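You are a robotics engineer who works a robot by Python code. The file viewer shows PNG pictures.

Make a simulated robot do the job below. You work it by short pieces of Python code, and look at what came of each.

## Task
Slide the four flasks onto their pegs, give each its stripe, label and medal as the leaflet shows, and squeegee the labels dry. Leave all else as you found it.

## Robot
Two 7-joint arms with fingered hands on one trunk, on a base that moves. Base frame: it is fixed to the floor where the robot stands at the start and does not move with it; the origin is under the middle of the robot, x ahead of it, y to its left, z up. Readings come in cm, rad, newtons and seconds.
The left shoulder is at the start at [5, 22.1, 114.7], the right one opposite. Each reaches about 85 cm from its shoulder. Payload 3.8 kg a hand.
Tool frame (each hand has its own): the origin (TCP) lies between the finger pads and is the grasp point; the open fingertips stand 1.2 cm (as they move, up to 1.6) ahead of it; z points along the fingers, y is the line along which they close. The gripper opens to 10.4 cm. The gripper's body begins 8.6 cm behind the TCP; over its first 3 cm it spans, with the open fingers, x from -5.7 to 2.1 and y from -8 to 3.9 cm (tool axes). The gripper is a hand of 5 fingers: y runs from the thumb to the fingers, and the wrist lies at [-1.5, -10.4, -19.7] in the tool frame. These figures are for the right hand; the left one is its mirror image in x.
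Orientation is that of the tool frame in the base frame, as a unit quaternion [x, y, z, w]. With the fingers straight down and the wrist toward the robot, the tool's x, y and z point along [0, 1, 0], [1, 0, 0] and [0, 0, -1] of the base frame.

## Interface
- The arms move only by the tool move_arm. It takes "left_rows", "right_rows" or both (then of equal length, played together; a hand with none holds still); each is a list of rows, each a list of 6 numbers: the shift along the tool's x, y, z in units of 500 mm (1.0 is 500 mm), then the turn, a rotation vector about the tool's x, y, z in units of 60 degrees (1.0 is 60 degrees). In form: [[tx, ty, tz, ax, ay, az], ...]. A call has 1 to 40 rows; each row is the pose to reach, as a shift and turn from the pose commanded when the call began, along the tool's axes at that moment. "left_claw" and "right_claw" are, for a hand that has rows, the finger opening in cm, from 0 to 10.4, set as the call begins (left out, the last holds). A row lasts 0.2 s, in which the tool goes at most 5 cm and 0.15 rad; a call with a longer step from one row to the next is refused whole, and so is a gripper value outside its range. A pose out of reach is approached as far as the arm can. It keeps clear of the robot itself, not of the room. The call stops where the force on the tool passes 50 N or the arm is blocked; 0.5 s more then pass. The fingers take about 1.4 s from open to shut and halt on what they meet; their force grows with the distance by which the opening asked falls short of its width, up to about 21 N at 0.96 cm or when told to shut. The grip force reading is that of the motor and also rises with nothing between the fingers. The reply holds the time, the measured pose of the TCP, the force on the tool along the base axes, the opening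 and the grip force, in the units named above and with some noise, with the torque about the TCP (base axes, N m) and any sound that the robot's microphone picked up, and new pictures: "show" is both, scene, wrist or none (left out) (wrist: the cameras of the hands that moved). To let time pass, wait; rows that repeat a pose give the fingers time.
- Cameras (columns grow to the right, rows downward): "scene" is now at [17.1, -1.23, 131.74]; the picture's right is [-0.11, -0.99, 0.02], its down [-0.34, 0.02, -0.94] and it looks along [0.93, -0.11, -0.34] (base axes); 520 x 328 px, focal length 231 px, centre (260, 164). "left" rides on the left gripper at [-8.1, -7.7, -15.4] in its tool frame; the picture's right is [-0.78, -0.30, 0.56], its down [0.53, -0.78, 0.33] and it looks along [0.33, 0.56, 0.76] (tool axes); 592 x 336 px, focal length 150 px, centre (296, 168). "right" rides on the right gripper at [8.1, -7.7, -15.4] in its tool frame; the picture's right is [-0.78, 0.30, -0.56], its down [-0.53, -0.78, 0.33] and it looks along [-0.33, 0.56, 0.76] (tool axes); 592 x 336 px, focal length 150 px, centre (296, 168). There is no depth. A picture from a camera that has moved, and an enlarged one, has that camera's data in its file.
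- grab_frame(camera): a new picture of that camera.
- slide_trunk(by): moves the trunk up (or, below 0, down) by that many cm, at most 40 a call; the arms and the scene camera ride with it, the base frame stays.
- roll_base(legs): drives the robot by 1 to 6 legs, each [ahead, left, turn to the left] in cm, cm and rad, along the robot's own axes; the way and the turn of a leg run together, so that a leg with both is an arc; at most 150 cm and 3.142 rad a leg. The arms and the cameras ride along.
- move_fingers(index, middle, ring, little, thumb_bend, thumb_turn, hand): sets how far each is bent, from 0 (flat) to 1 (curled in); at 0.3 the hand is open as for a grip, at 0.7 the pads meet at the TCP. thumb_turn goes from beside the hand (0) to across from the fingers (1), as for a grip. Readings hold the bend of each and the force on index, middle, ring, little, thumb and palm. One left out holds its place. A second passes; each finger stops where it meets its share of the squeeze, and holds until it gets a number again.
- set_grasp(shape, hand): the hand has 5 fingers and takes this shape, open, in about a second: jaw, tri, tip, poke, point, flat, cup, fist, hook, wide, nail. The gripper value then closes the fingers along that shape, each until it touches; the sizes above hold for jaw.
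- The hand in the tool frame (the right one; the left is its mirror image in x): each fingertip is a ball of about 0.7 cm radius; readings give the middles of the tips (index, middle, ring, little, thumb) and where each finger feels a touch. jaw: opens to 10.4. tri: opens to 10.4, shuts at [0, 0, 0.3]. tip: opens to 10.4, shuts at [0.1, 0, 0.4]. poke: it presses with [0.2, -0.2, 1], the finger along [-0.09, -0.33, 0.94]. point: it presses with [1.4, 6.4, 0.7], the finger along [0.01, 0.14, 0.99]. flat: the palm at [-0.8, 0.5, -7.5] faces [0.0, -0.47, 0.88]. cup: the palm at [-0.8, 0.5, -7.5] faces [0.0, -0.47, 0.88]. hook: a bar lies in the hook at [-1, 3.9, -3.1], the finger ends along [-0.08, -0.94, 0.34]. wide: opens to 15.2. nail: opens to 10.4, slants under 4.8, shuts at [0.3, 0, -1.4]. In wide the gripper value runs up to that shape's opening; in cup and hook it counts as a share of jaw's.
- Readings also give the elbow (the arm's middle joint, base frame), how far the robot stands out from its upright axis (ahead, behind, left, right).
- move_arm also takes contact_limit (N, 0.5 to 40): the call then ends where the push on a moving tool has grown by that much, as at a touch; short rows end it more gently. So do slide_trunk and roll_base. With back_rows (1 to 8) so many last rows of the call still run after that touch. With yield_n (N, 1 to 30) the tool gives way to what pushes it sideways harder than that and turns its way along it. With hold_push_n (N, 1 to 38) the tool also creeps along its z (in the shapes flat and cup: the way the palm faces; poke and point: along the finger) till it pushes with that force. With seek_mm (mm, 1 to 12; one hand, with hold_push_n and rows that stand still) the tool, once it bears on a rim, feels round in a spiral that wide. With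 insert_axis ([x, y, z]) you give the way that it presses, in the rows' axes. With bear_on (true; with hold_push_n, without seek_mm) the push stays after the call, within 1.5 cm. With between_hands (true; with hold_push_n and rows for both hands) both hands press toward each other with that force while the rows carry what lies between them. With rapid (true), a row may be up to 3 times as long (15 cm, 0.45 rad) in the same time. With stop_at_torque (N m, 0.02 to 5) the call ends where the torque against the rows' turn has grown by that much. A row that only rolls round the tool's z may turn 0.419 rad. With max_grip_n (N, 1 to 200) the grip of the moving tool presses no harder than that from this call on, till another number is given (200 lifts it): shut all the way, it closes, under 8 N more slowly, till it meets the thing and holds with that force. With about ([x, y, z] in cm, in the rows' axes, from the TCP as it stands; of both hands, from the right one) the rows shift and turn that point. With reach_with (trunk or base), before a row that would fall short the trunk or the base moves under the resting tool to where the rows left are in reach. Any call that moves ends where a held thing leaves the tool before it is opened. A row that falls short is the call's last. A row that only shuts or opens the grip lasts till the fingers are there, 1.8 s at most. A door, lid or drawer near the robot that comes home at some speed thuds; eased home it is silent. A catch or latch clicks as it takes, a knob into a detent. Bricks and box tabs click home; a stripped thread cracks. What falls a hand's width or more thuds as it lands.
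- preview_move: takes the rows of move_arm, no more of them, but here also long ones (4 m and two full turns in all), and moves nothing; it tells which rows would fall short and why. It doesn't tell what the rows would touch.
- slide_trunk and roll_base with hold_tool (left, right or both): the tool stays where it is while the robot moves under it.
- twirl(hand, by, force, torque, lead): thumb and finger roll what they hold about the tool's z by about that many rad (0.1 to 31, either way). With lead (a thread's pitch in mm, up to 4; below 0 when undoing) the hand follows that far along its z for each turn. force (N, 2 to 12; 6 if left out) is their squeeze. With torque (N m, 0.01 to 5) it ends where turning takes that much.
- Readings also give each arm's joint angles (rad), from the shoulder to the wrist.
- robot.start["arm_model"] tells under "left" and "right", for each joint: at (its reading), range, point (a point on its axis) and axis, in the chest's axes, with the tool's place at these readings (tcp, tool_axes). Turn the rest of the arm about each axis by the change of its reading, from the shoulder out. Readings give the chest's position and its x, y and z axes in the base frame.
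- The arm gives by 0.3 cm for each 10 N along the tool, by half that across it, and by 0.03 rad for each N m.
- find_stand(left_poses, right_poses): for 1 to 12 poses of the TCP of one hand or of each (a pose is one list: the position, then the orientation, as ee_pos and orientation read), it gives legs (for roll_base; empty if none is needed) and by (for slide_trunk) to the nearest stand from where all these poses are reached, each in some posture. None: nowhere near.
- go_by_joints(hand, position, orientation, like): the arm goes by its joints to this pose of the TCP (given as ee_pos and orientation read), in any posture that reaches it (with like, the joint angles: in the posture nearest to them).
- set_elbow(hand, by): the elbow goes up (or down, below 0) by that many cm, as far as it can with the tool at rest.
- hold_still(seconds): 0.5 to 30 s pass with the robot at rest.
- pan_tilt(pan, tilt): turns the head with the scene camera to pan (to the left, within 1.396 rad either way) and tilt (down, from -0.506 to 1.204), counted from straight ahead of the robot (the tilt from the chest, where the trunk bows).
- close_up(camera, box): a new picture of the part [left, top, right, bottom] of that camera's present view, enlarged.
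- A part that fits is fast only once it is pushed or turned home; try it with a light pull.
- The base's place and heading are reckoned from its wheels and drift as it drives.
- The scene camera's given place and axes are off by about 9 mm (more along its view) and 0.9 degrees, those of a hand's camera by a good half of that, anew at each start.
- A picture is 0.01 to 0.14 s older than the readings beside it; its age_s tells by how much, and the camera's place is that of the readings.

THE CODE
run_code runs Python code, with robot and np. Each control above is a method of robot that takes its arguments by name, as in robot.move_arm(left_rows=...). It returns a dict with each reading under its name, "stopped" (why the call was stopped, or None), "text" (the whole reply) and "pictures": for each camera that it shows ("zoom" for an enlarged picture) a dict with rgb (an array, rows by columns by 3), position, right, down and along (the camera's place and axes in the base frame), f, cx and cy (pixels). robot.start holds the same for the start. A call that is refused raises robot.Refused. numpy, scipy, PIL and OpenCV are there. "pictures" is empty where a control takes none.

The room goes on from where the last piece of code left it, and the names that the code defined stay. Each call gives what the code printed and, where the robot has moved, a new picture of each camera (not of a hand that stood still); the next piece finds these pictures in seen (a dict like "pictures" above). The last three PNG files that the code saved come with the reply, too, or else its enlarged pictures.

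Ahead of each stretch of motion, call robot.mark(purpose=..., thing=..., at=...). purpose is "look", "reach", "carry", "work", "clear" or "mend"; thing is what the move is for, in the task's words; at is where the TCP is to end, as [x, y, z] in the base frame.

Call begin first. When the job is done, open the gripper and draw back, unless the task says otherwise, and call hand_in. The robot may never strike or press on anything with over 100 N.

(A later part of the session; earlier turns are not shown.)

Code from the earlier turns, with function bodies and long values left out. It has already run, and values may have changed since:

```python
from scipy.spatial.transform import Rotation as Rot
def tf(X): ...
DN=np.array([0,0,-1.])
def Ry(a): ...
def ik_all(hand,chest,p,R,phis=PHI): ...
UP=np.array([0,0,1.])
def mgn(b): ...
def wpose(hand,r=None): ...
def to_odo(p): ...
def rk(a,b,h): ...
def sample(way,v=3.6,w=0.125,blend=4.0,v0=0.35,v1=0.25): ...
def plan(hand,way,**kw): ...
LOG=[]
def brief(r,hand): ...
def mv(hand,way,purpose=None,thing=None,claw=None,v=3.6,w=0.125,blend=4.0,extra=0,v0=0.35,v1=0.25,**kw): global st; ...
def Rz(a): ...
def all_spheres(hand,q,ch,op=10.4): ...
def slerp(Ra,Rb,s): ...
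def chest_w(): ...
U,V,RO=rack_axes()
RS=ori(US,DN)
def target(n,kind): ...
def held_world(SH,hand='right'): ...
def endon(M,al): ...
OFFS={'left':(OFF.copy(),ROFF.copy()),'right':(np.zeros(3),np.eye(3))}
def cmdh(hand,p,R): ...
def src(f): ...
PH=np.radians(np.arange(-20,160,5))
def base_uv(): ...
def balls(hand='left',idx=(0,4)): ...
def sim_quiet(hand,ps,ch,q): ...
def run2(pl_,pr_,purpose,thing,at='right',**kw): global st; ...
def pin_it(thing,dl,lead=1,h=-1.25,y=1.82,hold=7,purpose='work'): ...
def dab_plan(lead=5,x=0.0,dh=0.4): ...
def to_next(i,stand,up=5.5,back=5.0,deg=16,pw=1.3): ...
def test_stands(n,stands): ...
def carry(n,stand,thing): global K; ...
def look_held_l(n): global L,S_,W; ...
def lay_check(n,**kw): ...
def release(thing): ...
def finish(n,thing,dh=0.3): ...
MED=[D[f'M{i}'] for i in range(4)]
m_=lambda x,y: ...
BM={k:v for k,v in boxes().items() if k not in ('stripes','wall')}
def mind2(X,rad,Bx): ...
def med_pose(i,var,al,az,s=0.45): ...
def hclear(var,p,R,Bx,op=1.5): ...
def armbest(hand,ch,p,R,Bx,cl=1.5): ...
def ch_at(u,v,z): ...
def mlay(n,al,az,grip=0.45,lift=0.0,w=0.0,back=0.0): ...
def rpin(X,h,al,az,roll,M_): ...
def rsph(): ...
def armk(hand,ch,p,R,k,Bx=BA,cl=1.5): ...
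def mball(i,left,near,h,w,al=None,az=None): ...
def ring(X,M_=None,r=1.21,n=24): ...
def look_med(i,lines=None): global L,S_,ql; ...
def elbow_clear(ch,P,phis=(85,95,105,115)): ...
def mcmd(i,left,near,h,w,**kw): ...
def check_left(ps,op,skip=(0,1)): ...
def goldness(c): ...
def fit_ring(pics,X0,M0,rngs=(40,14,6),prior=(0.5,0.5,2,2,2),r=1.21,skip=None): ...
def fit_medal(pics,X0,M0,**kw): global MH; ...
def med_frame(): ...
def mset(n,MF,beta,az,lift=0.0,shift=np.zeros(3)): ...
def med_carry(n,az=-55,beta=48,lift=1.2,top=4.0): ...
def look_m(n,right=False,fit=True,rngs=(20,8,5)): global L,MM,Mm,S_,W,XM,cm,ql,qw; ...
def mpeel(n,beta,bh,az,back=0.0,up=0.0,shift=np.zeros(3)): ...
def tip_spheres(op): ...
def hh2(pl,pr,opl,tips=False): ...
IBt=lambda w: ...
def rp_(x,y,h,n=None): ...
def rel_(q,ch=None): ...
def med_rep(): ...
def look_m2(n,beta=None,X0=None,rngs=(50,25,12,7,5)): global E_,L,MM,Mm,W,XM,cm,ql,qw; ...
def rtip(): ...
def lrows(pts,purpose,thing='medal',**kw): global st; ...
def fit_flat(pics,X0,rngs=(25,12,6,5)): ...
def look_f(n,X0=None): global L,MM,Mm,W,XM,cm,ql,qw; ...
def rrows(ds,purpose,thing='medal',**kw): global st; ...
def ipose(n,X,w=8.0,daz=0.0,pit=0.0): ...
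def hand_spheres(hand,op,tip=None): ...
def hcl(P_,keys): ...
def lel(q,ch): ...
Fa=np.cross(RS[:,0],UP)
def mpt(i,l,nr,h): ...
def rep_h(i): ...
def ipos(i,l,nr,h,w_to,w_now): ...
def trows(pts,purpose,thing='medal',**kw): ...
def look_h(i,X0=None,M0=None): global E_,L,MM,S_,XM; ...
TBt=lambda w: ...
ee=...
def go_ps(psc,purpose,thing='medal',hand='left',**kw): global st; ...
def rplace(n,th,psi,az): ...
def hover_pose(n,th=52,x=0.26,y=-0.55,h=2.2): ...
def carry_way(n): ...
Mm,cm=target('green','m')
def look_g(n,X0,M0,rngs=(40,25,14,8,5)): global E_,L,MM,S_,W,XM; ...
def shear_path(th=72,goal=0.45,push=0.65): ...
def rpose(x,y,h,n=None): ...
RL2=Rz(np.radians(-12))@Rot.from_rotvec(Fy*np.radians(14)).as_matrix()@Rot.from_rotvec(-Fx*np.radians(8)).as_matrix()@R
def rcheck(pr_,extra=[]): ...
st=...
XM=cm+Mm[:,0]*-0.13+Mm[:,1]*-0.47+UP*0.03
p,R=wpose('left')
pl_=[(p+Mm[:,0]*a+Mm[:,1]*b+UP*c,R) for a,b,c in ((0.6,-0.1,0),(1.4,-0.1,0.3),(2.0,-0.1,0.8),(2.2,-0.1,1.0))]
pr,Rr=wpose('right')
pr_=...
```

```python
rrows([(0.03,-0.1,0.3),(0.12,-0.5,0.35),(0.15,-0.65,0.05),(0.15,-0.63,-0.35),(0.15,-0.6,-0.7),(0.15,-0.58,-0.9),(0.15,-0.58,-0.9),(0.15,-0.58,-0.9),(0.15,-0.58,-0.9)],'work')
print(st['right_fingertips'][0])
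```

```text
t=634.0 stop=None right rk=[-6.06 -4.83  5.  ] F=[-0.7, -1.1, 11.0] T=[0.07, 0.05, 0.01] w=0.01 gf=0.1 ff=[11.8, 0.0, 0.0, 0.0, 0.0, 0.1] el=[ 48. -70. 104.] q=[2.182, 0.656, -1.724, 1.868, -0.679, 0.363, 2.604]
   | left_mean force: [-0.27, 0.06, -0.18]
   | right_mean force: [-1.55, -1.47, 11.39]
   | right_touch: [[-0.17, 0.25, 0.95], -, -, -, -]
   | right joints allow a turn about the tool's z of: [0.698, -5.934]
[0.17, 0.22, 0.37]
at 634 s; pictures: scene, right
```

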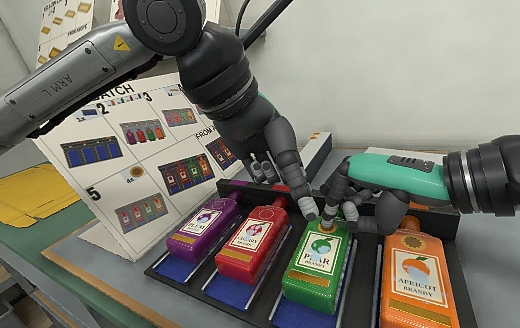

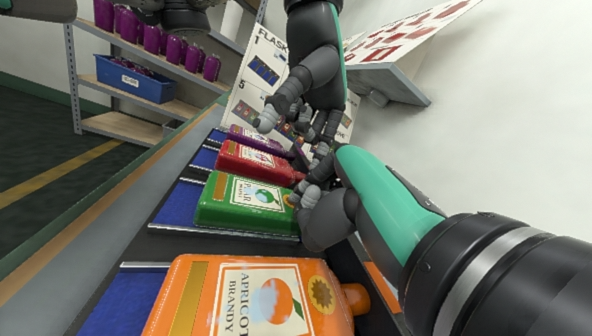

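```python
Mg_=Mm.copy(); RLAY=Mg_.T@RL2   # laying attitude in the flask frame
ch=chest_w(); print(ch[0],base_uv())
BH={k:BM[k] for k in ('holder','table','wall','shelf','leaflet','rackwall')}
def pinch_pose(i,R_,l=1.03,nr=0.12,h=-0.66): return mpt(i,l,nr,h)-R_@IBt(0.5),R_
out=[]
for al in (15,20,25,31):
  for az in (35,43,50,58,66):
    for roll in (0,10,20,30):
        R_=endon(Rz(np.radians(az))@RS,al)@Rz(np.radians(roll)); a_=np.degrees(np.arccos(-R_[2,1]))
        if a_>37: continue
        P_=pinch_pose(2,R_); c=9
        for w in (0.5,2.0):
            S=hand_spheres('left',w); keep=[k for k in range(1,len(S)) if k!=14]; X=P_[0]+S[:,:3]@R_.T; e=mind2(X[keep],S[keep,3],BH)
            if e[0]<c: c=e[0]; ee=e
        if c>=0.2: out.append((tf(P_[0]+R_@[1.5,-10.4,-19.7]).round(1).tolist(),al,az,roll,round(a_),ee,(R_[:,1]@RS).round(2)))
out.sort(key=lambda a:a[0][0])
for o in out[:20]:
    R_=endon(Rz(np.radians(o[2]))@RS,o[1])@Rz(np.radians(o[3])); print(o,[armk('left',c_,*pinch_pose(i,R_),1,Bx=BM)[:2] for i,c_ in ((2,ch),(3,ch),(3,ch_at(15,-33,99.5)))])
```

```text
[ 28.869 -24.27   99.854] [ 12.315 -33.037]
([76.6, -2.2, 106.1], 15, 50, 30, 33, (0.2, 'holder', 11), array([0.53, 0.15, 0.84])) [(0.66, 100), (0.86, 90), (0.52, 105)]
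([77.5, -0.1, 106.1], 15, 43, 30, 33, (0.4, 'table', 10), array([0.5 , 0.21, 0.84])) [(0.75, 95), (0.74, 75), (0.5, 105)]
([77.6, -3.0, 107.6], 20, 50, 30, 36, (0.2, 'holder', 11), array([0.57, 0.09, 0.81])) [(0.83, 90), (0.75, 85), (0.66, 100)]
([78.3, -1.1, 107.6], 20, 43, 30, 36, (0.9, 'table', 10), array([0.56, 0.16, 0.81])) [(0.82, 90), (0.63, 70), (0.72, 95)]
([78.8, 2.1, 106.1], 15, 35, 30, 33, (0.4, 'table', 10), array([0.47, 0.28, 0.84])) [(0.74, 95), (0.5, 90), (0.61, 100)]
([78.9, 0.8, 107.1], 15, 43, 20, 25, (0.6, 'holder', 11), array([0.41, 0.08, 0.91])) [(0.83, 90), (0.5, 95), (0.73, 95)]
([79.5, 1.0, 107.6], 20, 35, 30, 36, (0.9, 'table', 10), array([0.53, 0.24, 0.81])) [(0.82, 85), (0.34, 45), (0.78, 90)]
([79.8, -0.2, 108.5], 20, 43, 20, 28, (0.6, 'holder', 11), array([0.47, 0.03, 0.88])) [(0.8, 80), (-1, 0), (0.83, 80)]
([80.3, 2.8, 107.1], 15, 35, 20, 25, (0.9, 'table', 10), array([0.4 , 0.14, 0.91])) [(0.71, 85), (-1, 0), (0.74, 90)]
([80.4, 1.8, 107.9], 15, 43, 10, 18, (0.3, 'holder', 11), array([ 0.3 , -0.05,  0.95])) [(0.71, 95), (-1, 0), (0.74, 80)]
([80.8, -1.3, 109.8], 25, 43, 20, 32, (0.6, 'holder', 11), array([ 0.52, -0.02,  0.85])) [(0.69, 80), (-1, 0), (0.72, 80)]
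([81.1, 1.6, 108.5], 20, 35, 20, 28, (1.4, 'table', 10), array([0.46, 0.1 , 0.88])) [(0.61, 80), (-1, 0), (0.65, 90)]
([81.3, 0.8, 109.2], 20, 43, 10, 22, (0.2, 'holder', 11), array([ 0.36, -0.1 ,  0.93])) [(0.58, 85), (-1, 0), (0.62, 95)]
([81.9, 3.6, 107.9], 15, 35, 10, 18, (1.1, 'holder', 11), array([ 0.31, -0.  ,  0.95])) [(0.41, 50), (-1, 0), (0.46, 85)]
([81.9, 0.4, 109.8], 25, 35, 20, 32, (1.4, 'holder', 11), array([0.52, 0.05, 0.85])) [(0.48, 55), (-1, 0), (0.53, 75)]
([82.1, -2.8, 111.2], 31, 43, 20, 36, (0.5, 'holder', 11), array([ 0.59, -0.08,  0.81])) [(0.49, 40), (-1, 0), (0.54, 95)]
([82.4, -0.4, 110.5], 25, 43, 10, 27, (0.3, 'holder', 11), array([ 0.42, -0.16,  0.89])) [(0.37, 15), (-1, 0), (0.44, 55)]
([82.7, 2.4, 109.2], 20, 35, 10, 22, (1.1, 'holder', 11), array([ 0.38, -0.05,  0.93])) [(-1, 0), (-1, 0), (-1, 0)]
([82.9, 2.0, 109.6], 20, 43, 0, 20, (0.2, 'holder', 11), array([ 0.25, -0.23,  0.94])) [(-1, 0), (-1, 0), (-1, 0)]
([83.0, -1.2, 111.2], 31, 35, 20, 36, (1.4, 'holder', 11), array([0.59, 0.  , 0.81])) [(-1, 0), (-1, 0), (0.23, 15)]
at 634 s; pictures: none, as the robot has not moved
```

```python
RPK=endon(Rz(np.radians(43))@RS,17)@Rz(np.radians(25)); print((RPK[:,1]@RS).round(2),'nail',((RPK@[0.47,0.29,0.79])@RS).round(2),'normal in tool',(RPK.T@DN).round(2),'centre way',(RPK.T@-RS[:,0]).round(2))
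Nn=Rot.from_rotvec([-np.radians(26),0,0]).as_matrix()@RPK.T@DN; Cw=Rot.from_rotvec([-np.radians(26),0,0]).as_matrix()@RPK.T@-RS[:,0]
print('laid: normal',(RLAY@Nn).round(2),'centre way',(RLAY@Cw).round(2),'tool y',RLAY[:,1].round(2),'tool x',RLAY[:,0].round(2))
def lay_pose(n,x=0.75,y=1.85,h=0.95,w=8.5,yaw=0,Rl=None):
    M_,c=target(n,'m'); Q=Rz(np.radians(yaw)); R_=Q@M_@(RLAY if Rl is None else Rl); return c+Q@(M_[:,0]*x+M_[:,1]*y)+UP*h-R_@IBt(w),R_
for n in ('red','purple'):
  for yaw in (20,10,0,-10):
    P_=lay_pose(n,yaw=yaw); S=tip_spheres(8.5); X=P_[0]+S[:,:3]@P_[1].T
    print(n,yaw,mind2(X[1:],S[1:,3],BM),[armk('left',ch_at(u,v,z),*P_,1,Bx=BM)[:2] for u,v,z in ((12.3,-33,99.8),(12.3,-33,103),(9,-33,99.8),(6,-33,99.8))])
  M_,c=target(n,'m'); print(' right',[armk('right',ch_at(u,-33,99.8),*rpin(c,0,55,-5,20,M_),1) for u in (12.3,9,6)])
```

```text
[0.48 0.13 0.87] nail [-0.66  0.2   0.67] normal in tool [0.4  0.87 0.29] centre way [ 0.53 -0.48  0.7 ]
laid: normal [0.7  0.63 0.34] centre way [-0.   -0.48  0.88] tool y [0.35 0.88 0.34] tool x [ 0.82 -0.46  0.35]
red 20 (1.2, 'red', 0) [(0.3, 80), (0.29, 80), (0.41, 85), (0.44, 90)]
red 10 (1.2, 'red', 0) [(0.33, 80), (0.32, 80), (0.43, 80), (0.51, 85)]
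red 0 (1.2, 'red', 0) [(0.36, 70), (0.36, 80), (0.48, 80), (0.51, 80)]
red -10 (1.2, 'red', 0) [(0.41, 70), (0.41, 70), (0.49, 80), (0.55, 80)]
 right [(0.55, 130, array([ 2.42,  0.3 , -1.94,  1.7 , -0.03,  0.19,  2.2 ])), (0.63, 125, array([ 2.33,  0.28, -1.89,  1.56, -0.19,  0.28,  2.29])), (0.65, 120, array([ 2.25,  0.25, -1.83,  1.42, -0.3 ,  0.38,  2.33]))]
purple 20 (1.2, 'purple', 0) [(0.34, 65), (0.36, 70), (0.4, 70), (0.41, 75)]
purple 10 (1.2, 'purple', 0) [(0.4, 65), (0.41, 70), (0.4, 65), (0.46, 70)]
purple 0 (1.2, 'purple', 0) [(0.38, 60), (0.46, 70), (0.44, 65), (0.5, 70)]
purple -10 (1.2, 'purple', 0) [(0.4, 60), (0.53, 70), (0.46, 65), (0.51, 70)]
 right [(0.4, 130, array([ 2.31,  0.01, -1.84,  1.4 , -0.44,  0.21,  2.6 ])), (0.38, 125, array([ 2.24, -0.02, -1.8 ,  1.25, -0.43,  0.31,  2.52])), (0.35, 110, array([ 2.08, -0.05, -1.61,  1.09, -0.75,  0.47,  2.63]))]
at 634 s; pictures: none, as the robot has not moved
```

```python
def phover(i,w=2.0,l=1.7,nr=0.6,h=0.3):
    "pinch pose moved out to the left of the medal"
    p_,R_=pinch_pose(i,RPK); return cmdh('left',p_+RS[:,0]*l-Fa*nr+UP*h,R_)
def to_medal(i):
    p,R=wpose('left'); H=phover(i,l=2.3,nr=1.2,h=0.8)
    return [(p+UP*2.0+U*1.0+V*0.5,slerp(R,H[1],0.05),1.5),(H[0]-U*9+UP*4.0+V*0.5,slerp(R,H[1],0.85),4),H]
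pr,Rr=wpose('right'); RPARK=rk(-7.5,-17,11.5)
pr_,_=plan('right',[(pr+UP*1.1,Rr,0.4),(pr+UP*2.6-Mm[:,0]*2.5-Mm[:,1]*0.3,Rr,1.2),(RPARK,Rr)],v=2.2,v0=0.35,v1=0.4); rcheck(pr_)
pl_,_=plan('left',to_medal(2),v=3.0,w=0.125); print(len(pl_),len(pr_))
print([[hh2(pl_[k],pr_[min(k,len(pr_)-1)],w,True)[0] for w in (9,5,2)] for k in range(5)])
o,a,e=check_left(pl_,2.0,skip=()); o2=check_left(pl_[:5],9.0,skip=())
Q,m,er=sim_quiet('left',pl_,chest_w(),np.array(st['left_joint angles'])); print([ (lel(q,chest_w()).tolist(),mind2(*[x[-6:] for x in all_spheres('left',q,chest_w(),2)],BM)[0]) for q in Q[::2]])
```

```text
[ 2.24  1.02 -1.61  1.97 -0.56  0.66  2.55] 0.39 [ 39.8 -77.9 104. ] (9.1, 'table', 2) hand (0.7, 'green', 0) 0.0
16 9
[[1.57, 0.91, 0.95], [3.44, 2.75, 2.27], [3.52, 3.61, 3.85], [5.17, 6.04, 6.93], [8.12, 9.49, 10.62]]
hand (1.8, 'table', 11, 15) [ 4.4  3.1 -4.5] arm (0.9, 'leaflet', 2) margins [0.46 1.16 0.9  0.47 1.48 0.47 1.48] err 0.0 end q [ 2.15  0.76 -1.66  1.02 -1.32  1.01 -0.87]
hand (3.3, 'rackwall', 0, 3) [-0.1  5.2  0.4] arm (6.3, 'leaflet', 3) margins [0.46 1.44 0.96 0.47 1.49 0.47 1.48] err 0.0 end q [ 2.43  1.12 -1.6   1.84 -1.37  1.4  -1.34]
[([36.1, 13.8, 107.6], 6.8), ([35.8, 14.2, 106.8], 6.9), ([35.8, 14.5, 105.8], 6.3), ([36.3, 14.5, 105.2], 4.7), ([37.3, 14.0, 104.8], 3.3), ([38.8, 13.1, 104.5], 2.0), ([42.0, 10.7, 104.1], 1.7), ([44.4, 8.3, 103.6], 0.9)]
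at 634 s; pictures: none, as the robot has not moved
```

```python
p,R=wpose('left'); ch=chest_w(); Qs,mg,el=ik_all('left',ch,p,R,PH)
def carry2(P0,H):
    p,R=P0
    return [(p+UP*1.4+RS[:,0]*0.2,R,0.8),(p+UP*3.6-U*8+V*0.3,slerp(R,H[1],0.15),3.5),(H[0]+UP*2.2+U*2.5,slerp(R,H[1],0.92),2.5),H]
def cyc(q):
    out=[]; legs=[pl_+[pinch_pose(2,RPK)]]
    for i,n in ((2,'red'),(3,'purple')):
        H=lay_pose(n,h=2.6); c_=sample([pinch_pose(i,RPK)]+carry2(pinch_pose(i,RPK),H),v=3,w=0.125)+[lay_pose(n)]; legs.append(c_)
        if i==2: legs.append(sample([lay_pose(n),H,(pinch_pose(3,RPK)[0]-U*9+UP*4.5,slerp(H[1],RPK,0.85),4),pinch_pose(3,RPK)],v=3,w=0.125))
    for lg in legs:
        Q,m,er=sim_quiet('left',lg,ch,q); q=Q[-1]; out.append((min(mind2(*[x[-6:] for x in all_spheres('left',q_,ch,2)],BM) for q_ in Q)[::2],float(m.min().round(2)),int(m.argmin()),round(er,1),lel(q,ch).round().tolist()))
    return out
for i in range(len(PH)):
    q=Qs[i,1]; e=lel(q,ch)
    if 106<e[2]<119 and mg[i,1]>0 and e[1]>0: print(np.degrees(PH[i]).round(),e,mg[i,1].round(2)); [print('    ',o) for o in cyc(q)]
```

```text
90.0 [ 36.9  13.9 106.2] 0.43
     ((0.3, 2), 0.43, 5, np.float64(0.0), [47.0, 6.0, 102.0])
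     ((0.6, 2), 0.39, 3, np.float64(0.0), [32.0, 17.0, 103.0])
     ((0.9, 2), 0.42, 3, np.float64(0.0), [49.0, 1.0, 102.0])
     ((0.8, 2), 0.4, 5, np.float64(0.0), [27.0, 18.0, 101.0])
95.0 [ 35.7  13.9 108. ] 0.41
     ((1.2, 2), 0.4, 0, np.float64(0.0), [46.0, 6.0, 104.0])
     ((1.6, 2), 0.39, 3, np.float64(0.0), [31.0, 17.0, 104.0])
     ((1.9, 2), 0.42, 3, np.float64(0.0), [49.0, 1.0, 103.0])
     ((1.8, 2), 0.42, 5, np.float64(0.0), [27.0, 18.0, 101.0])
100.0 [ 34.5  13.7 109.8] 0.25
     ((2.2, 2), 0.24, 0, np.float64(0.0), [46.0, 6.0, 105.0])
     ((2.7, 2), 0.26, 0, np.float64(0.0), [31.0, 17.0, 105.0])
     ((3.0, 2), 0.26, 0, np.float64(0.0), [49.0, 1.0, 104.0])
     ((2.8, 2), 0.28, 0, np.float64(0.0), [27.0, 18.0, 102.0])
105.0 [ 33.3  13.4 111.6] 0.09
     ((3.3, 2), 0.09, 0, np.float64(0.0), [46.0, 5.0, 107.0])
     ((3.9, 2), 0.1, 0, np.float64(0.0), [30.0, 17.0, 106.0])
     ((4.1, 2), 0.1, 0, np.float64(0.0), [49.0, 0.0, 105.0])
     ((3.9, 2), 0.12, 0, np.float64(0.0), [27.0, 18.0, 102.0])
at 634 s; pictures: none, as the robot has not moved
```

```python
H=phover(2,l=2.3,nr=1.2,h=0.8)
robot.mark(purpose='reach',thing='medal',at=[float(x) for x in to_odo(H[0]).round(1)])
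st=robot.set_elbow(hand='left',by=3.3); LOG.append(st); brief(st,'left')
pl_,_=plan('left',to_medal(2),v=3.0,w=0.125); o,a,e=check_left(pl_,2.0,skip=())
pr,Rr=wpose('right'); pr_,_=plan('right',[(pr+UP*1.3,Rr,0.4),(pr+UP*2.8-Mm[:,0]*2.5-Mm[:,1]*0.3,Rr,1.2),(RPARK,Rr)],v=2.2,v0=0.35,v1=0.4)
if a>=2.0 and o>1 and e<0.1:
    run2(pl_,pr_,'reach','medal',at='left',left_claw=2.0)
    XM=MED[2].copy(); look_h(2)
```

```text
t=635.1 stop=None left rk=[-8.41 -2.95 10.43] F=[0.9, 0.0, -0.4] T=[-0.01, -0.04, 0.01] w=8.9 gf=0.0 ff=[0.0, 0.0, 0.0, 0.0, 0.1, 0.0] el=[ 34.  14. 110.] q=[2.789, 1.058, -1.871, 2.075, -1.251, 1.41, -1.571]
   | right_touch: [[-0.08, 0.07, 0.82], -, -, -, -]
hand (1.8, 'table', 11, 15) [ 4.4  3.1 -4.5] arm (2.5, 'leaflet', 2) margins [0.17 1.13 0.58 0.48 1.6  0.59 1.45] err 0.0 end q [ 2.31  0.73 -1.96  1.02 -1.1   0.92 -0.91]
t=639.0 stop=None left rk=[24.17  9.96  5.94] F=[1.0, 0.2, 0.0] T=[0.0, 0.0, 0.01] w=1.94 gf=0.1 ff=[0.1, 0.1, 0.0, 0.0, 0.0, 0.0] el=[ 45.   8. 104.] q=[2.234, 0.757, -1.792, 1.026, -1.229, 0.979, -0.88]
   | left joints allow a turn about the tool's z of: [2.793, -0.524]
   | right joints allow a turn about the tool's z of: [0.349, -5.934]
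t=639.0 stop=None right rk=[ -7.47 -16.92  10.79] F=[-0.9, 0.8, -0.1] T=[0.01, 0.02, -0.02] w=0.01 gf=0.1 ff=[0.0, 0.0, 0.0, 0.1, 0.1, 0.1] el=[ 40. -77. 104.] q=[2.255, 1.019, -1.613, 1.981, -0.571, 0.663, 2.553]
   | left joints allow a turn about the tool's z of: [2.793, -0.524]
   | right joints allow a turn about the tool's z of: [0.349, -5.934]
locate 19 rms 0.22 true [24.35 10.08  5.93] off [ 0.18  0.12 -0.01] [ 0.005  0.001 -0.002]
index (left,far,up) [ 3.94 -1.27 -0.42]
thumb (left,far,up) [ 2.31 -1.56  2.52]
ring n [25, 48] rms 0.21
centre [ 0.02 -0.01 -0.  ] low rim [-0.11 -1.22 -0.03] top rim [0.14 1.19 0.03] slope az 83.9 index [ 3.94 -1.27 -0.42] thumb [ 2.31 -1.56  2.52]
tilt 1.4
at 639 s; pictures: scene, right, left, l.png, s.png
```

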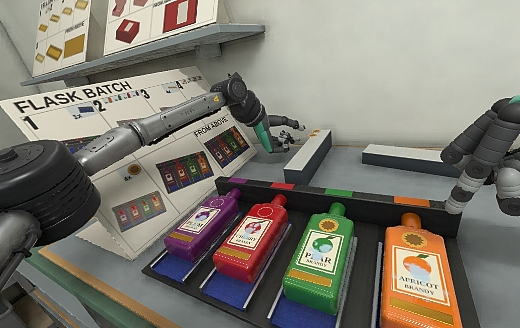

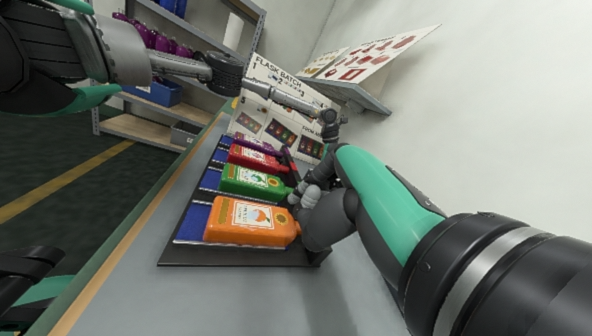

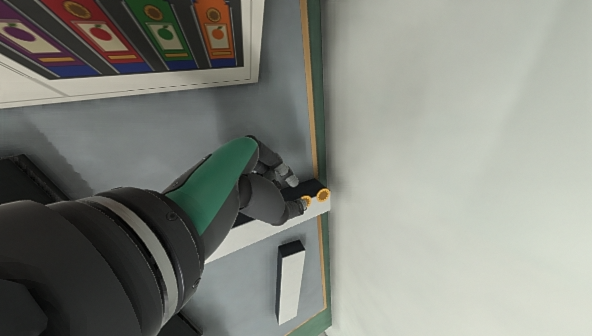

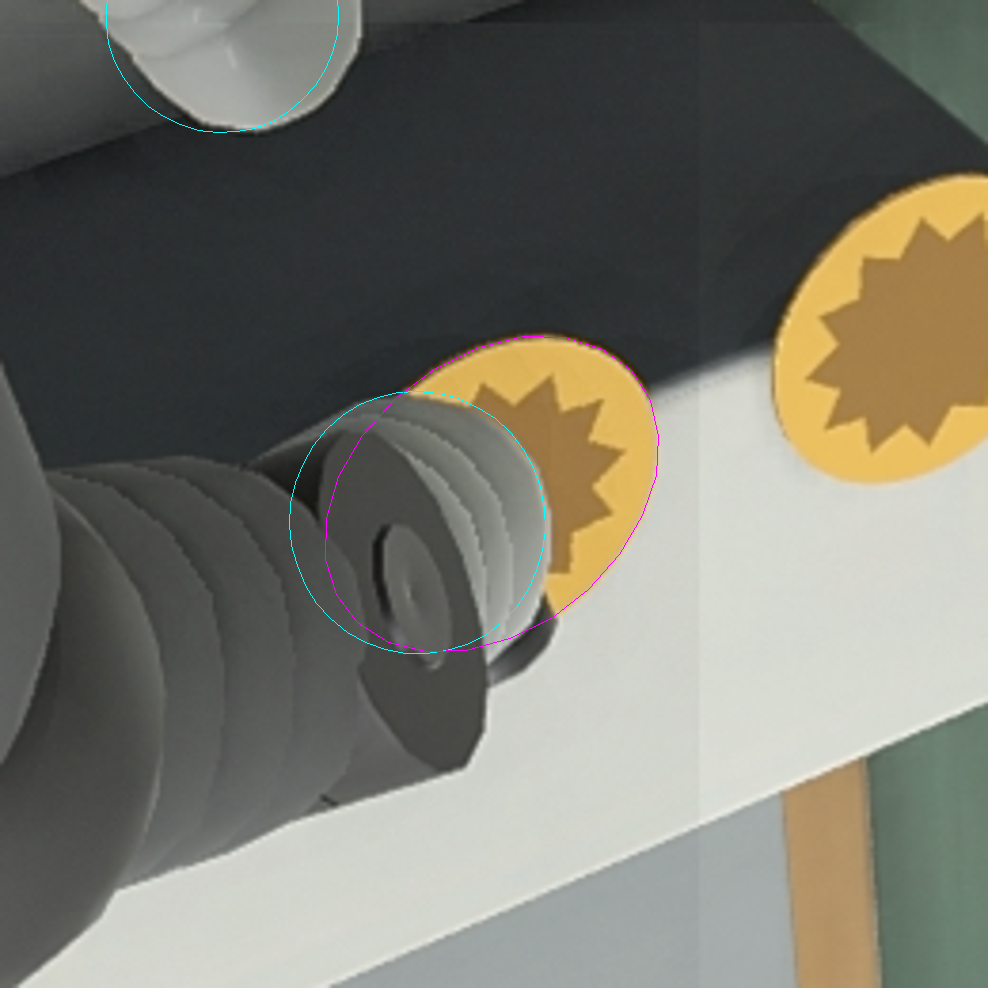

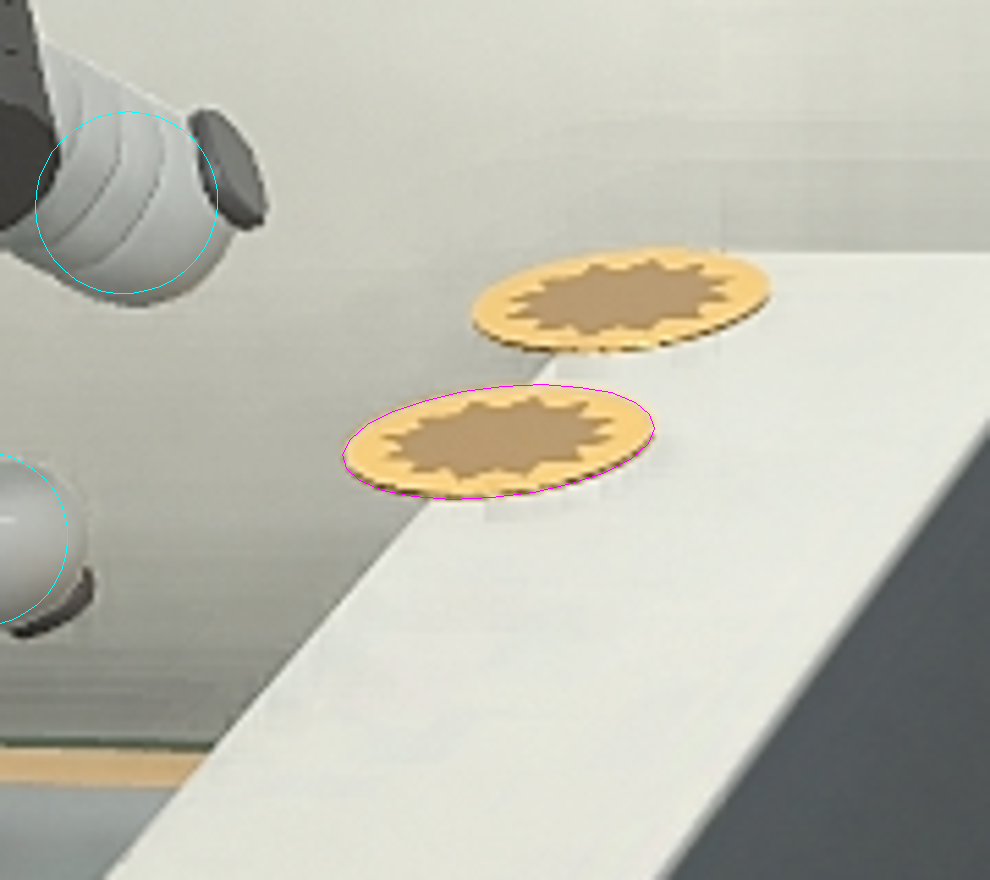

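```python
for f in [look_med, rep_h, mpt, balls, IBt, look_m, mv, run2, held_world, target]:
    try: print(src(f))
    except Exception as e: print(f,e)
look_h(2)
print(MH)
```

```text
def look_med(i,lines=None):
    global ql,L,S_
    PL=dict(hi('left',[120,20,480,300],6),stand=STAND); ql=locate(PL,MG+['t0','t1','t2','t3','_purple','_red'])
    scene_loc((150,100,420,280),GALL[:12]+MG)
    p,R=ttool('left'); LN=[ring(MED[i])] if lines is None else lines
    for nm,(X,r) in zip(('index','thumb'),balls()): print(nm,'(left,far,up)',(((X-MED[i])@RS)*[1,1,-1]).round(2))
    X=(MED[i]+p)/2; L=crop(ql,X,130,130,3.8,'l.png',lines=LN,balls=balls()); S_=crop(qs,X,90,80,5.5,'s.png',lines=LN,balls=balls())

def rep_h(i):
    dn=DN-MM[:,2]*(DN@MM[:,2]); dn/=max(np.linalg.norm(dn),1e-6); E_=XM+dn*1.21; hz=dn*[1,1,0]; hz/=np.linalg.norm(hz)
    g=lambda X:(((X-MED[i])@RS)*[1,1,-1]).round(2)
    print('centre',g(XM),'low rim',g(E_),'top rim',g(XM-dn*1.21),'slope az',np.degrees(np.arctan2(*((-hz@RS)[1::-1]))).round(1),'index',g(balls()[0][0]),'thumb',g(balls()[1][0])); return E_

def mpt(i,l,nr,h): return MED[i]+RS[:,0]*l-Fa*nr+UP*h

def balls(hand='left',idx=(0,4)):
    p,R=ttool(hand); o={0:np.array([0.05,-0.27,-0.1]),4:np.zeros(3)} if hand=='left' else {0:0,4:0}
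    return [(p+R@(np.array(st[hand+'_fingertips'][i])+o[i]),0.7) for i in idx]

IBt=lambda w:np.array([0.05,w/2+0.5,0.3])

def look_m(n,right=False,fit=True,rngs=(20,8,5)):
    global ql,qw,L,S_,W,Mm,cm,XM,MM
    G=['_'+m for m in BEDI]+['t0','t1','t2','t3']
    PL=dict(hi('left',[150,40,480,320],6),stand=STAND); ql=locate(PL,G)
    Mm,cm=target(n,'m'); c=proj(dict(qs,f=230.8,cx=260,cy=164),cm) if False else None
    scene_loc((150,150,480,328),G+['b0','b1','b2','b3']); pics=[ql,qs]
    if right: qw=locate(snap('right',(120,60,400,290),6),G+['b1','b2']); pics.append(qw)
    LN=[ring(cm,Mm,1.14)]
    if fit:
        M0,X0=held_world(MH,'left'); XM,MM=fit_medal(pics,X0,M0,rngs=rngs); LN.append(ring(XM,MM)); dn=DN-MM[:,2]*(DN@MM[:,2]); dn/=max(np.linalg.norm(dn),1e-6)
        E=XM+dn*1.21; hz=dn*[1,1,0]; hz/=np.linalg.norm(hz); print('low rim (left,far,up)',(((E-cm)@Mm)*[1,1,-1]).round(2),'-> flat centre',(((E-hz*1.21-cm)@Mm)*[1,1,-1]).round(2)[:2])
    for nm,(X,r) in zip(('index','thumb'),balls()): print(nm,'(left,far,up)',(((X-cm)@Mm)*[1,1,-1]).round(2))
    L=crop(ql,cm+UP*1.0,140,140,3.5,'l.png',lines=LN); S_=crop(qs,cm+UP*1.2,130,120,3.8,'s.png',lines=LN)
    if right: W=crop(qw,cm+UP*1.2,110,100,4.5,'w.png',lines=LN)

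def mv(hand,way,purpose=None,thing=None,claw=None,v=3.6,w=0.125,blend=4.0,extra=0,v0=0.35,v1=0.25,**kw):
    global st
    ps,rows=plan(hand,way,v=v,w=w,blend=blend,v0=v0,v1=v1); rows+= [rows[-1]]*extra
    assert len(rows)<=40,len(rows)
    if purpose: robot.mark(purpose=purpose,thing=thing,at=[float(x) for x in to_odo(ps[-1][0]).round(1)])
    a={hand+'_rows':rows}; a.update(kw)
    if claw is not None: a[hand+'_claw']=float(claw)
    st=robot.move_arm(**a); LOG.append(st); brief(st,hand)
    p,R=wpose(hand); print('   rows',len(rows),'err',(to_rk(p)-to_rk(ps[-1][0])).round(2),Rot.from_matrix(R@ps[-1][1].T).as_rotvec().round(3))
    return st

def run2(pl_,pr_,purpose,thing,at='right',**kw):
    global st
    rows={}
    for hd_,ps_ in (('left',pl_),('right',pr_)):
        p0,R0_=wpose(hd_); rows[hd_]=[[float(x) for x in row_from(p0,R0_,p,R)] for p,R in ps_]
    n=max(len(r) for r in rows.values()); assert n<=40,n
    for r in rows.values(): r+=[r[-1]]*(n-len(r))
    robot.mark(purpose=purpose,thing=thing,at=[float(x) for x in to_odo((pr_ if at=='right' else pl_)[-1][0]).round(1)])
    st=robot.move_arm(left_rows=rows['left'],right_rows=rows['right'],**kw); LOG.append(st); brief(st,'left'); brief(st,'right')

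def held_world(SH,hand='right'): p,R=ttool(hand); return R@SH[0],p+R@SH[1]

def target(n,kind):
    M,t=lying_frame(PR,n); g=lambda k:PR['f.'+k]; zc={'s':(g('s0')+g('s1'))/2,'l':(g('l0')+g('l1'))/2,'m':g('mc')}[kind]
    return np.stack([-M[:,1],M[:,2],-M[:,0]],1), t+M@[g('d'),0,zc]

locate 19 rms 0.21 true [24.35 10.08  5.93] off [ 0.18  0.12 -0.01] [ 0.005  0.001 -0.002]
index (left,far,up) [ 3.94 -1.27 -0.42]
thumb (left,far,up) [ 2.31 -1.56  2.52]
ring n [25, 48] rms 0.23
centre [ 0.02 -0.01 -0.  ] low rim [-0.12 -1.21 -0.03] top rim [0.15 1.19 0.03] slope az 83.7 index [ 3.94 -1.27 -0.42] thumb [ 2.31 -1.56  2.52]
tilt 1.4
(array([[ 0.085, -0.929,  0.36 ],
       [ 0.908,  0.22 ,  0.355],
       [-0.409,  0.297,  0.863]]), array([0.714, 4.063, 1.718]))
at 639 s; pictures: l.png, s.png
```

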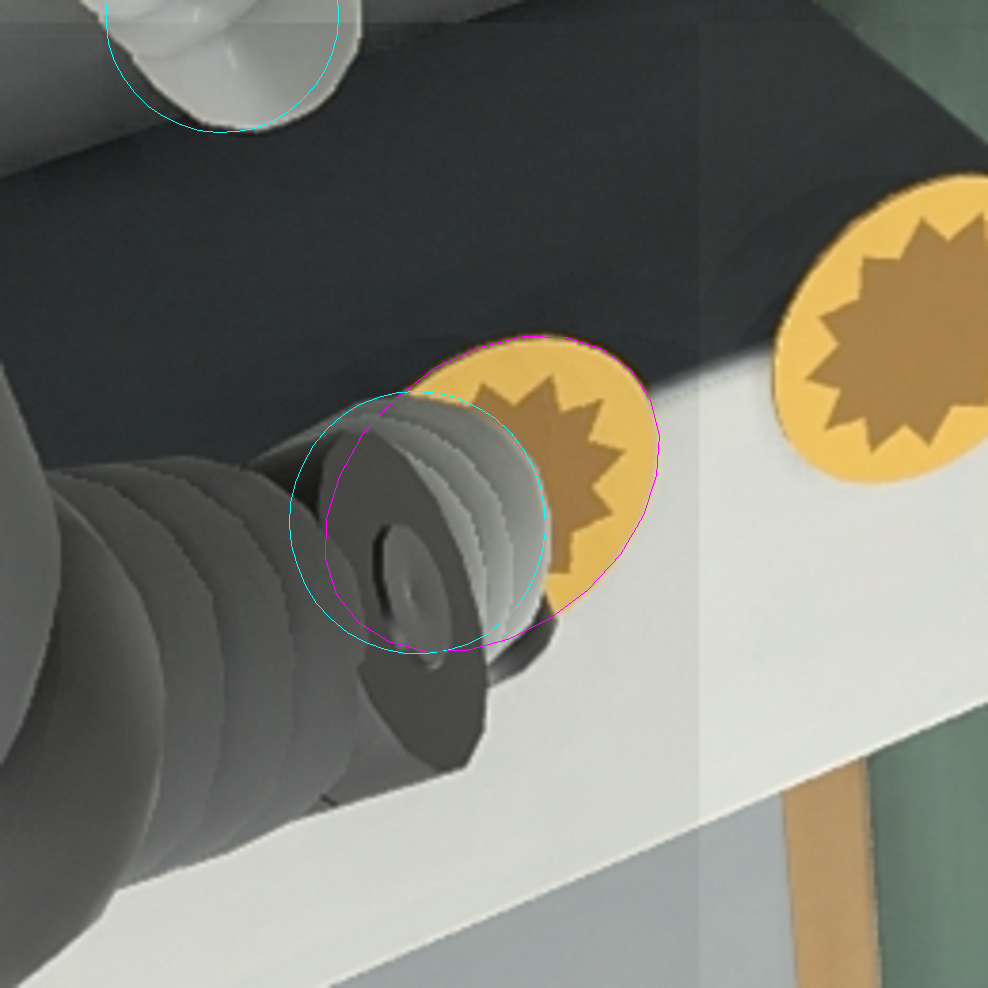

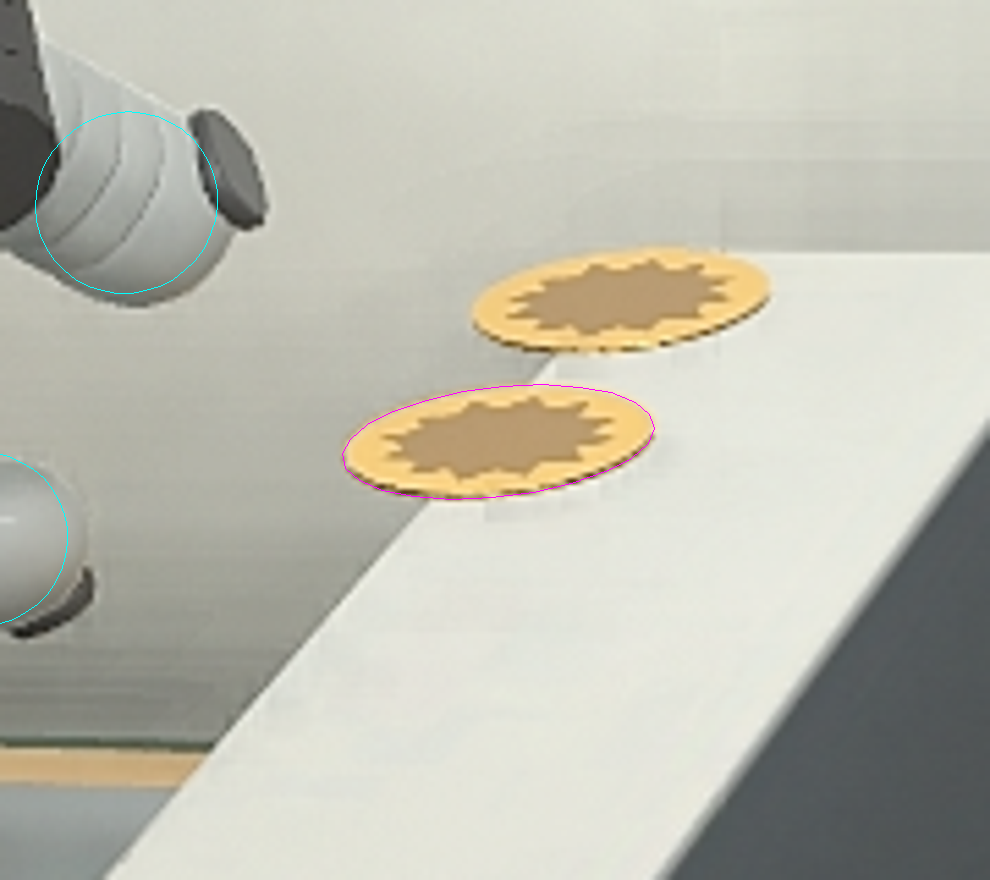

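```python
g=lambda X,i=2:(((X-MED[i])@RS)*[1,1,-1]).round(2)
p_,R_=pinch_pose(2,RPK)
for w in (1.94,1.0,0.5,0.1): print(w,g(p_+R_@IBt(w)),g(p_+R_@TBt(w)))
print((R_.T@RS*[1,1,-1]).round(2))
print(st['left_fingertips'], st['left_opening'] if 'left_opening' in st else [k for k in st])
Pc=cmdh('left',p_,R_); p,R=wpose('left'); print(g(p),g(Pc[0]),Rot.from_matrix(R@Pc[1].T).as_rotvec())
print(OFFS)
```

```text
1.94 [ 1.38 -0.03 -1.28] [-0.06 -0.36  1.4 ]
1.0 [ 1.15 -0.09 -0.88] [ 0.17 -0.3   0.99]
0.5 [ 1.03 -0.12 -0.66] [ 0.29 -0.27  0.78]
0.1 [ 0.93 -0.15 -0.49] [ 0.39 -0.24  0.6 ]
[[-0.53 -0.75 -0.4 ]
 [ 0.48  0.13 -0.87]
 [-0.7   0.65 -0.29]]
[[0.04, 1.75, 0.31], [0.88, -0.38, -4.62], [2.46, -0.72, -5.58], [3.62, -0.76, -6.16], [0.01, -1.89, 0.29]] ['stopped', 'text', 'clock', 'left_ee_pos', 'left_orientation', 'left_wrist_force', 'left_wrist_torque', 'left_grip_width', 'left_gripper_force', 'left_shape', 'left_bend', 'left_finger forces', 'left_fingertips', 'left_joint angles', 'left_elbow', 'right_ee_pos', 'right_orientation', 'right_wrist_force', 'right_wrist_torque', 'right_grip_width', 'right_gripper_force', 'right_shape', 'right_bend', 'right_finger forces', 'right_fingertips', 'right_joint angles', 'right_elbow', "left joints allow a turn about the tool's z of", "right joints allow a turn about the tool's z of", 'trunk travel left (down, up)', 'robot x, y, heading', 'stands out', 'chest position', 'chest axes', 'head pan, tilt', 'pictures']
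[ 3.31 -1.7   0.98] [ 0.78 -0.55  0.11] [-0.005  0.006  0.006]
{'left': (array([ 0.131,  0.173, -0.008]), array([[ 1.   ,  0.002,  0.001],
       [-0.002,  1.   , -0.005],
       [-0.001,  0.005,  1.   ]])), 'right': (array([-0.051, -0.278,  0.157]), array([[ 1.   ,  0.005, -0.   ],
       [-0.005,  1.   , -0.001],
       [ 0.   ,  0.001,  1.   ]]))}
at 639 s; pictures: none, as the robot has not moved
```

```python
Pc=cmdh('left',*pinch_pose(2,RPK,l=1.11,nr=0.16))
p,R=wpose('left')
ps=[(p+(Pc[0]-p)*s+UP*dz,slerp(R,Pc[1],min(1,s*1.5))) for s,dz in ((0.15,-0.1),(0.42,-0.25),(0.7,-0.2),(0.9,-0.06),(1,0))]
print(check_left(ps,2.0))
go_ps(ps,'reach',contact_limit=4)
look_h(2)
```

```text
hand (0.7, 'holder', 10, 4) [ 4.4  0.9 -4.2] arm (1.3, 'leaflet', 2) margins [0.74 1.1  0.77 0.97 1.62 1.04 2.13] err 0.0 end q [ 2.21  0.7  -1.8   1.   -1.24  0.94 -0.85]
(0.7, 1.3, np.float64(5.326783715769067e-07))
t=640.5 stop=None left rk=[25.19  7.68  5.1 ] F=[0.0, -0.2, 0.6] T=[0.01, 0.0, -0.03] w=1.94 gf=0.0 ff=[0.1, 0.0, 0.1, 0.1, 0.1, 0.0] el=[ 46.   7. 104.] q=[2.213, 0.703, -1.796, 1.009, -1.248, 0.944, -0.845]
   | left joints allow a turn about the tool's z of: [1.222, -0.524]
locate 21 rms 0.18 true [25.38  7.69  4.95] off [ 0.19  0.01 -0.15] [ 0.004  0.001 -0.002]
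index (left,far,up) [ 1.57 -0.19 -1.39]
thumb (left,far,up) [-0.07 -0.5   1.54]
ring n [36, 48] rms 0.26
centre [ 0.   -0.   -0.01] low rim [-0.42 -1.14 -0.04] top rim [0.43 1.13 0.02] slope az 69.4 index [ 1.57 -0.19 -1.39] thumb [-0.07 -0.5   1.54]
tilt 1.4
at 641 s; pictures: scene, left, l.png, s.png
```

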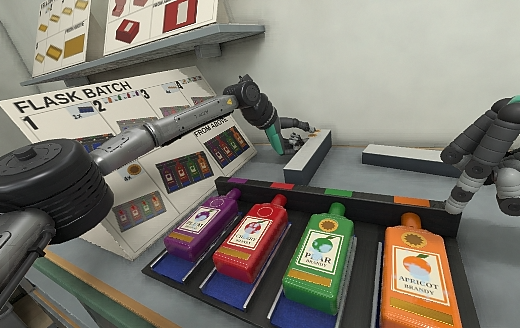

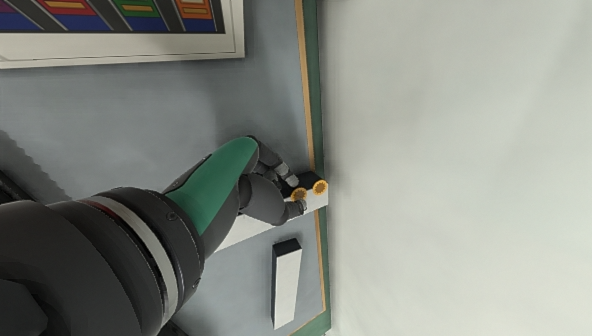

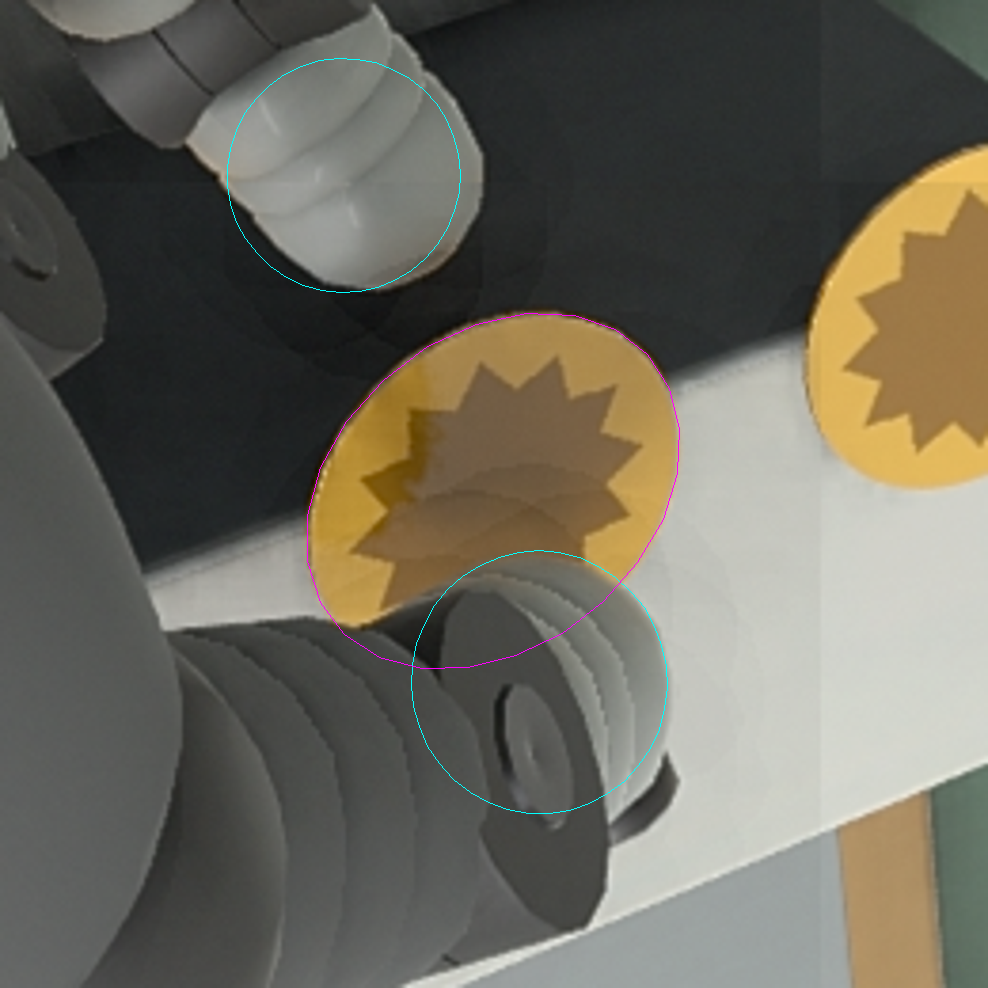

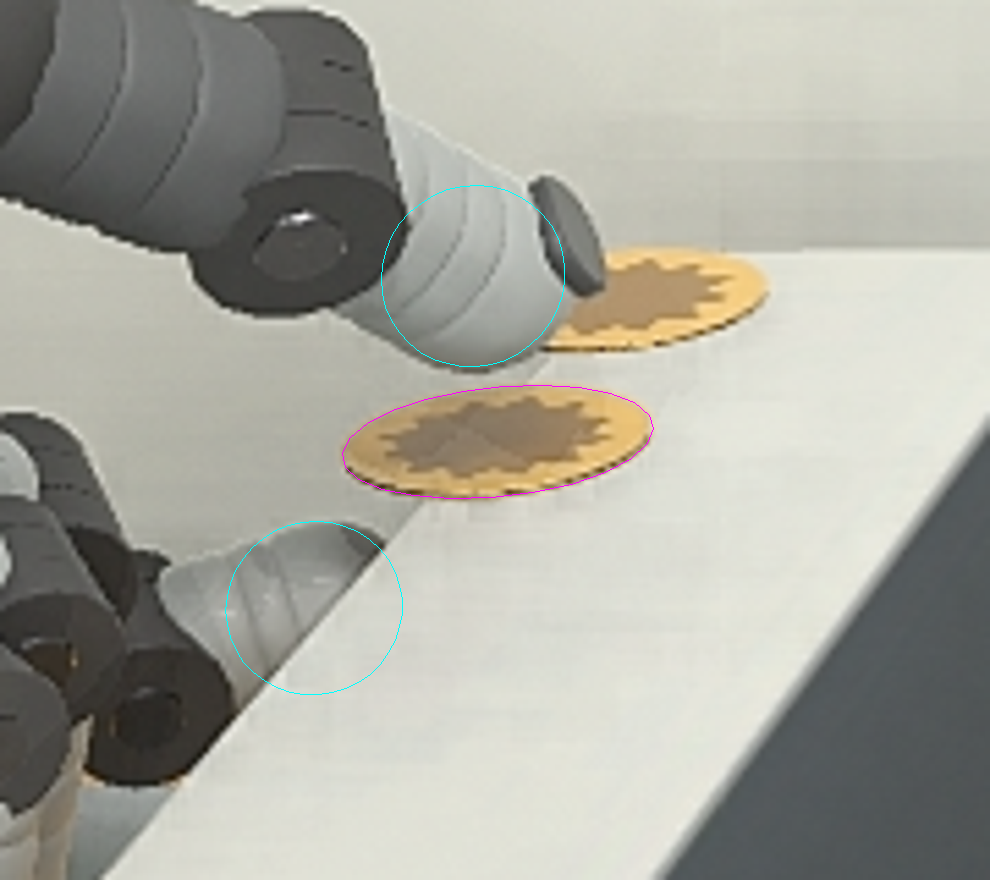

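```python
p,R=wpose('left'); pc=Pc[0]-RS[:,0]*0.03+UP*0.04
go_ps([(pc,Pc[1])]*3,'reach',left_claw=0.0,max_grip_n=4)
look_h(2,XM,RS@Ry(np.radians(0)))
```

```text
t=641.6 stop=None left rk=[25.16  7.52  5.05] F=[-1.0, 2.3, 0.5] T=[0.01, 0.01, -0.02] w=0.02 gf=4.3 ff=[2.8, 0.1, 0.0, 0.1, 1.4, 0.1] el=[ 47.   7. 104.] q=[2.211, 0.7, -1.792, 1.002, -1.244, 0.949, -0.857]
   | left_mean force: [-0.18, 1.1, -0.49]
   | left_touch: [[0.17, 0.62, 0.78], -, -, -, [0.21, -0.18, 0.48]]
   | right_mean force: [0.12, -0.03, 0.02]
   | left joints allow a turn about the tool's z of: [1.222, -0.524]
locate 14 rms 0.49 true [25.42  7.64  5.04] off [ 0.26  0.12 -0.01] [ 0.004 -0.001  0.001]
index (left,far,up) [ 1.   -0.12 -0.38]
thumb (left,far,up) [ 0.39 -0.28  0.66]
ring n [18, 28] rms 0.48
centre [-0.    0.01  0.14] low rim [-0.99 -0.67 -0.04] top rim [0.98 0.69 0.32] slope az 34.5 index [ 1.   -0.12 -0.38] thumb [ 0.39 -0.28  0.66]
tilt 8.4
at 642 s; pictures: scene, left, l.png, s.png
```

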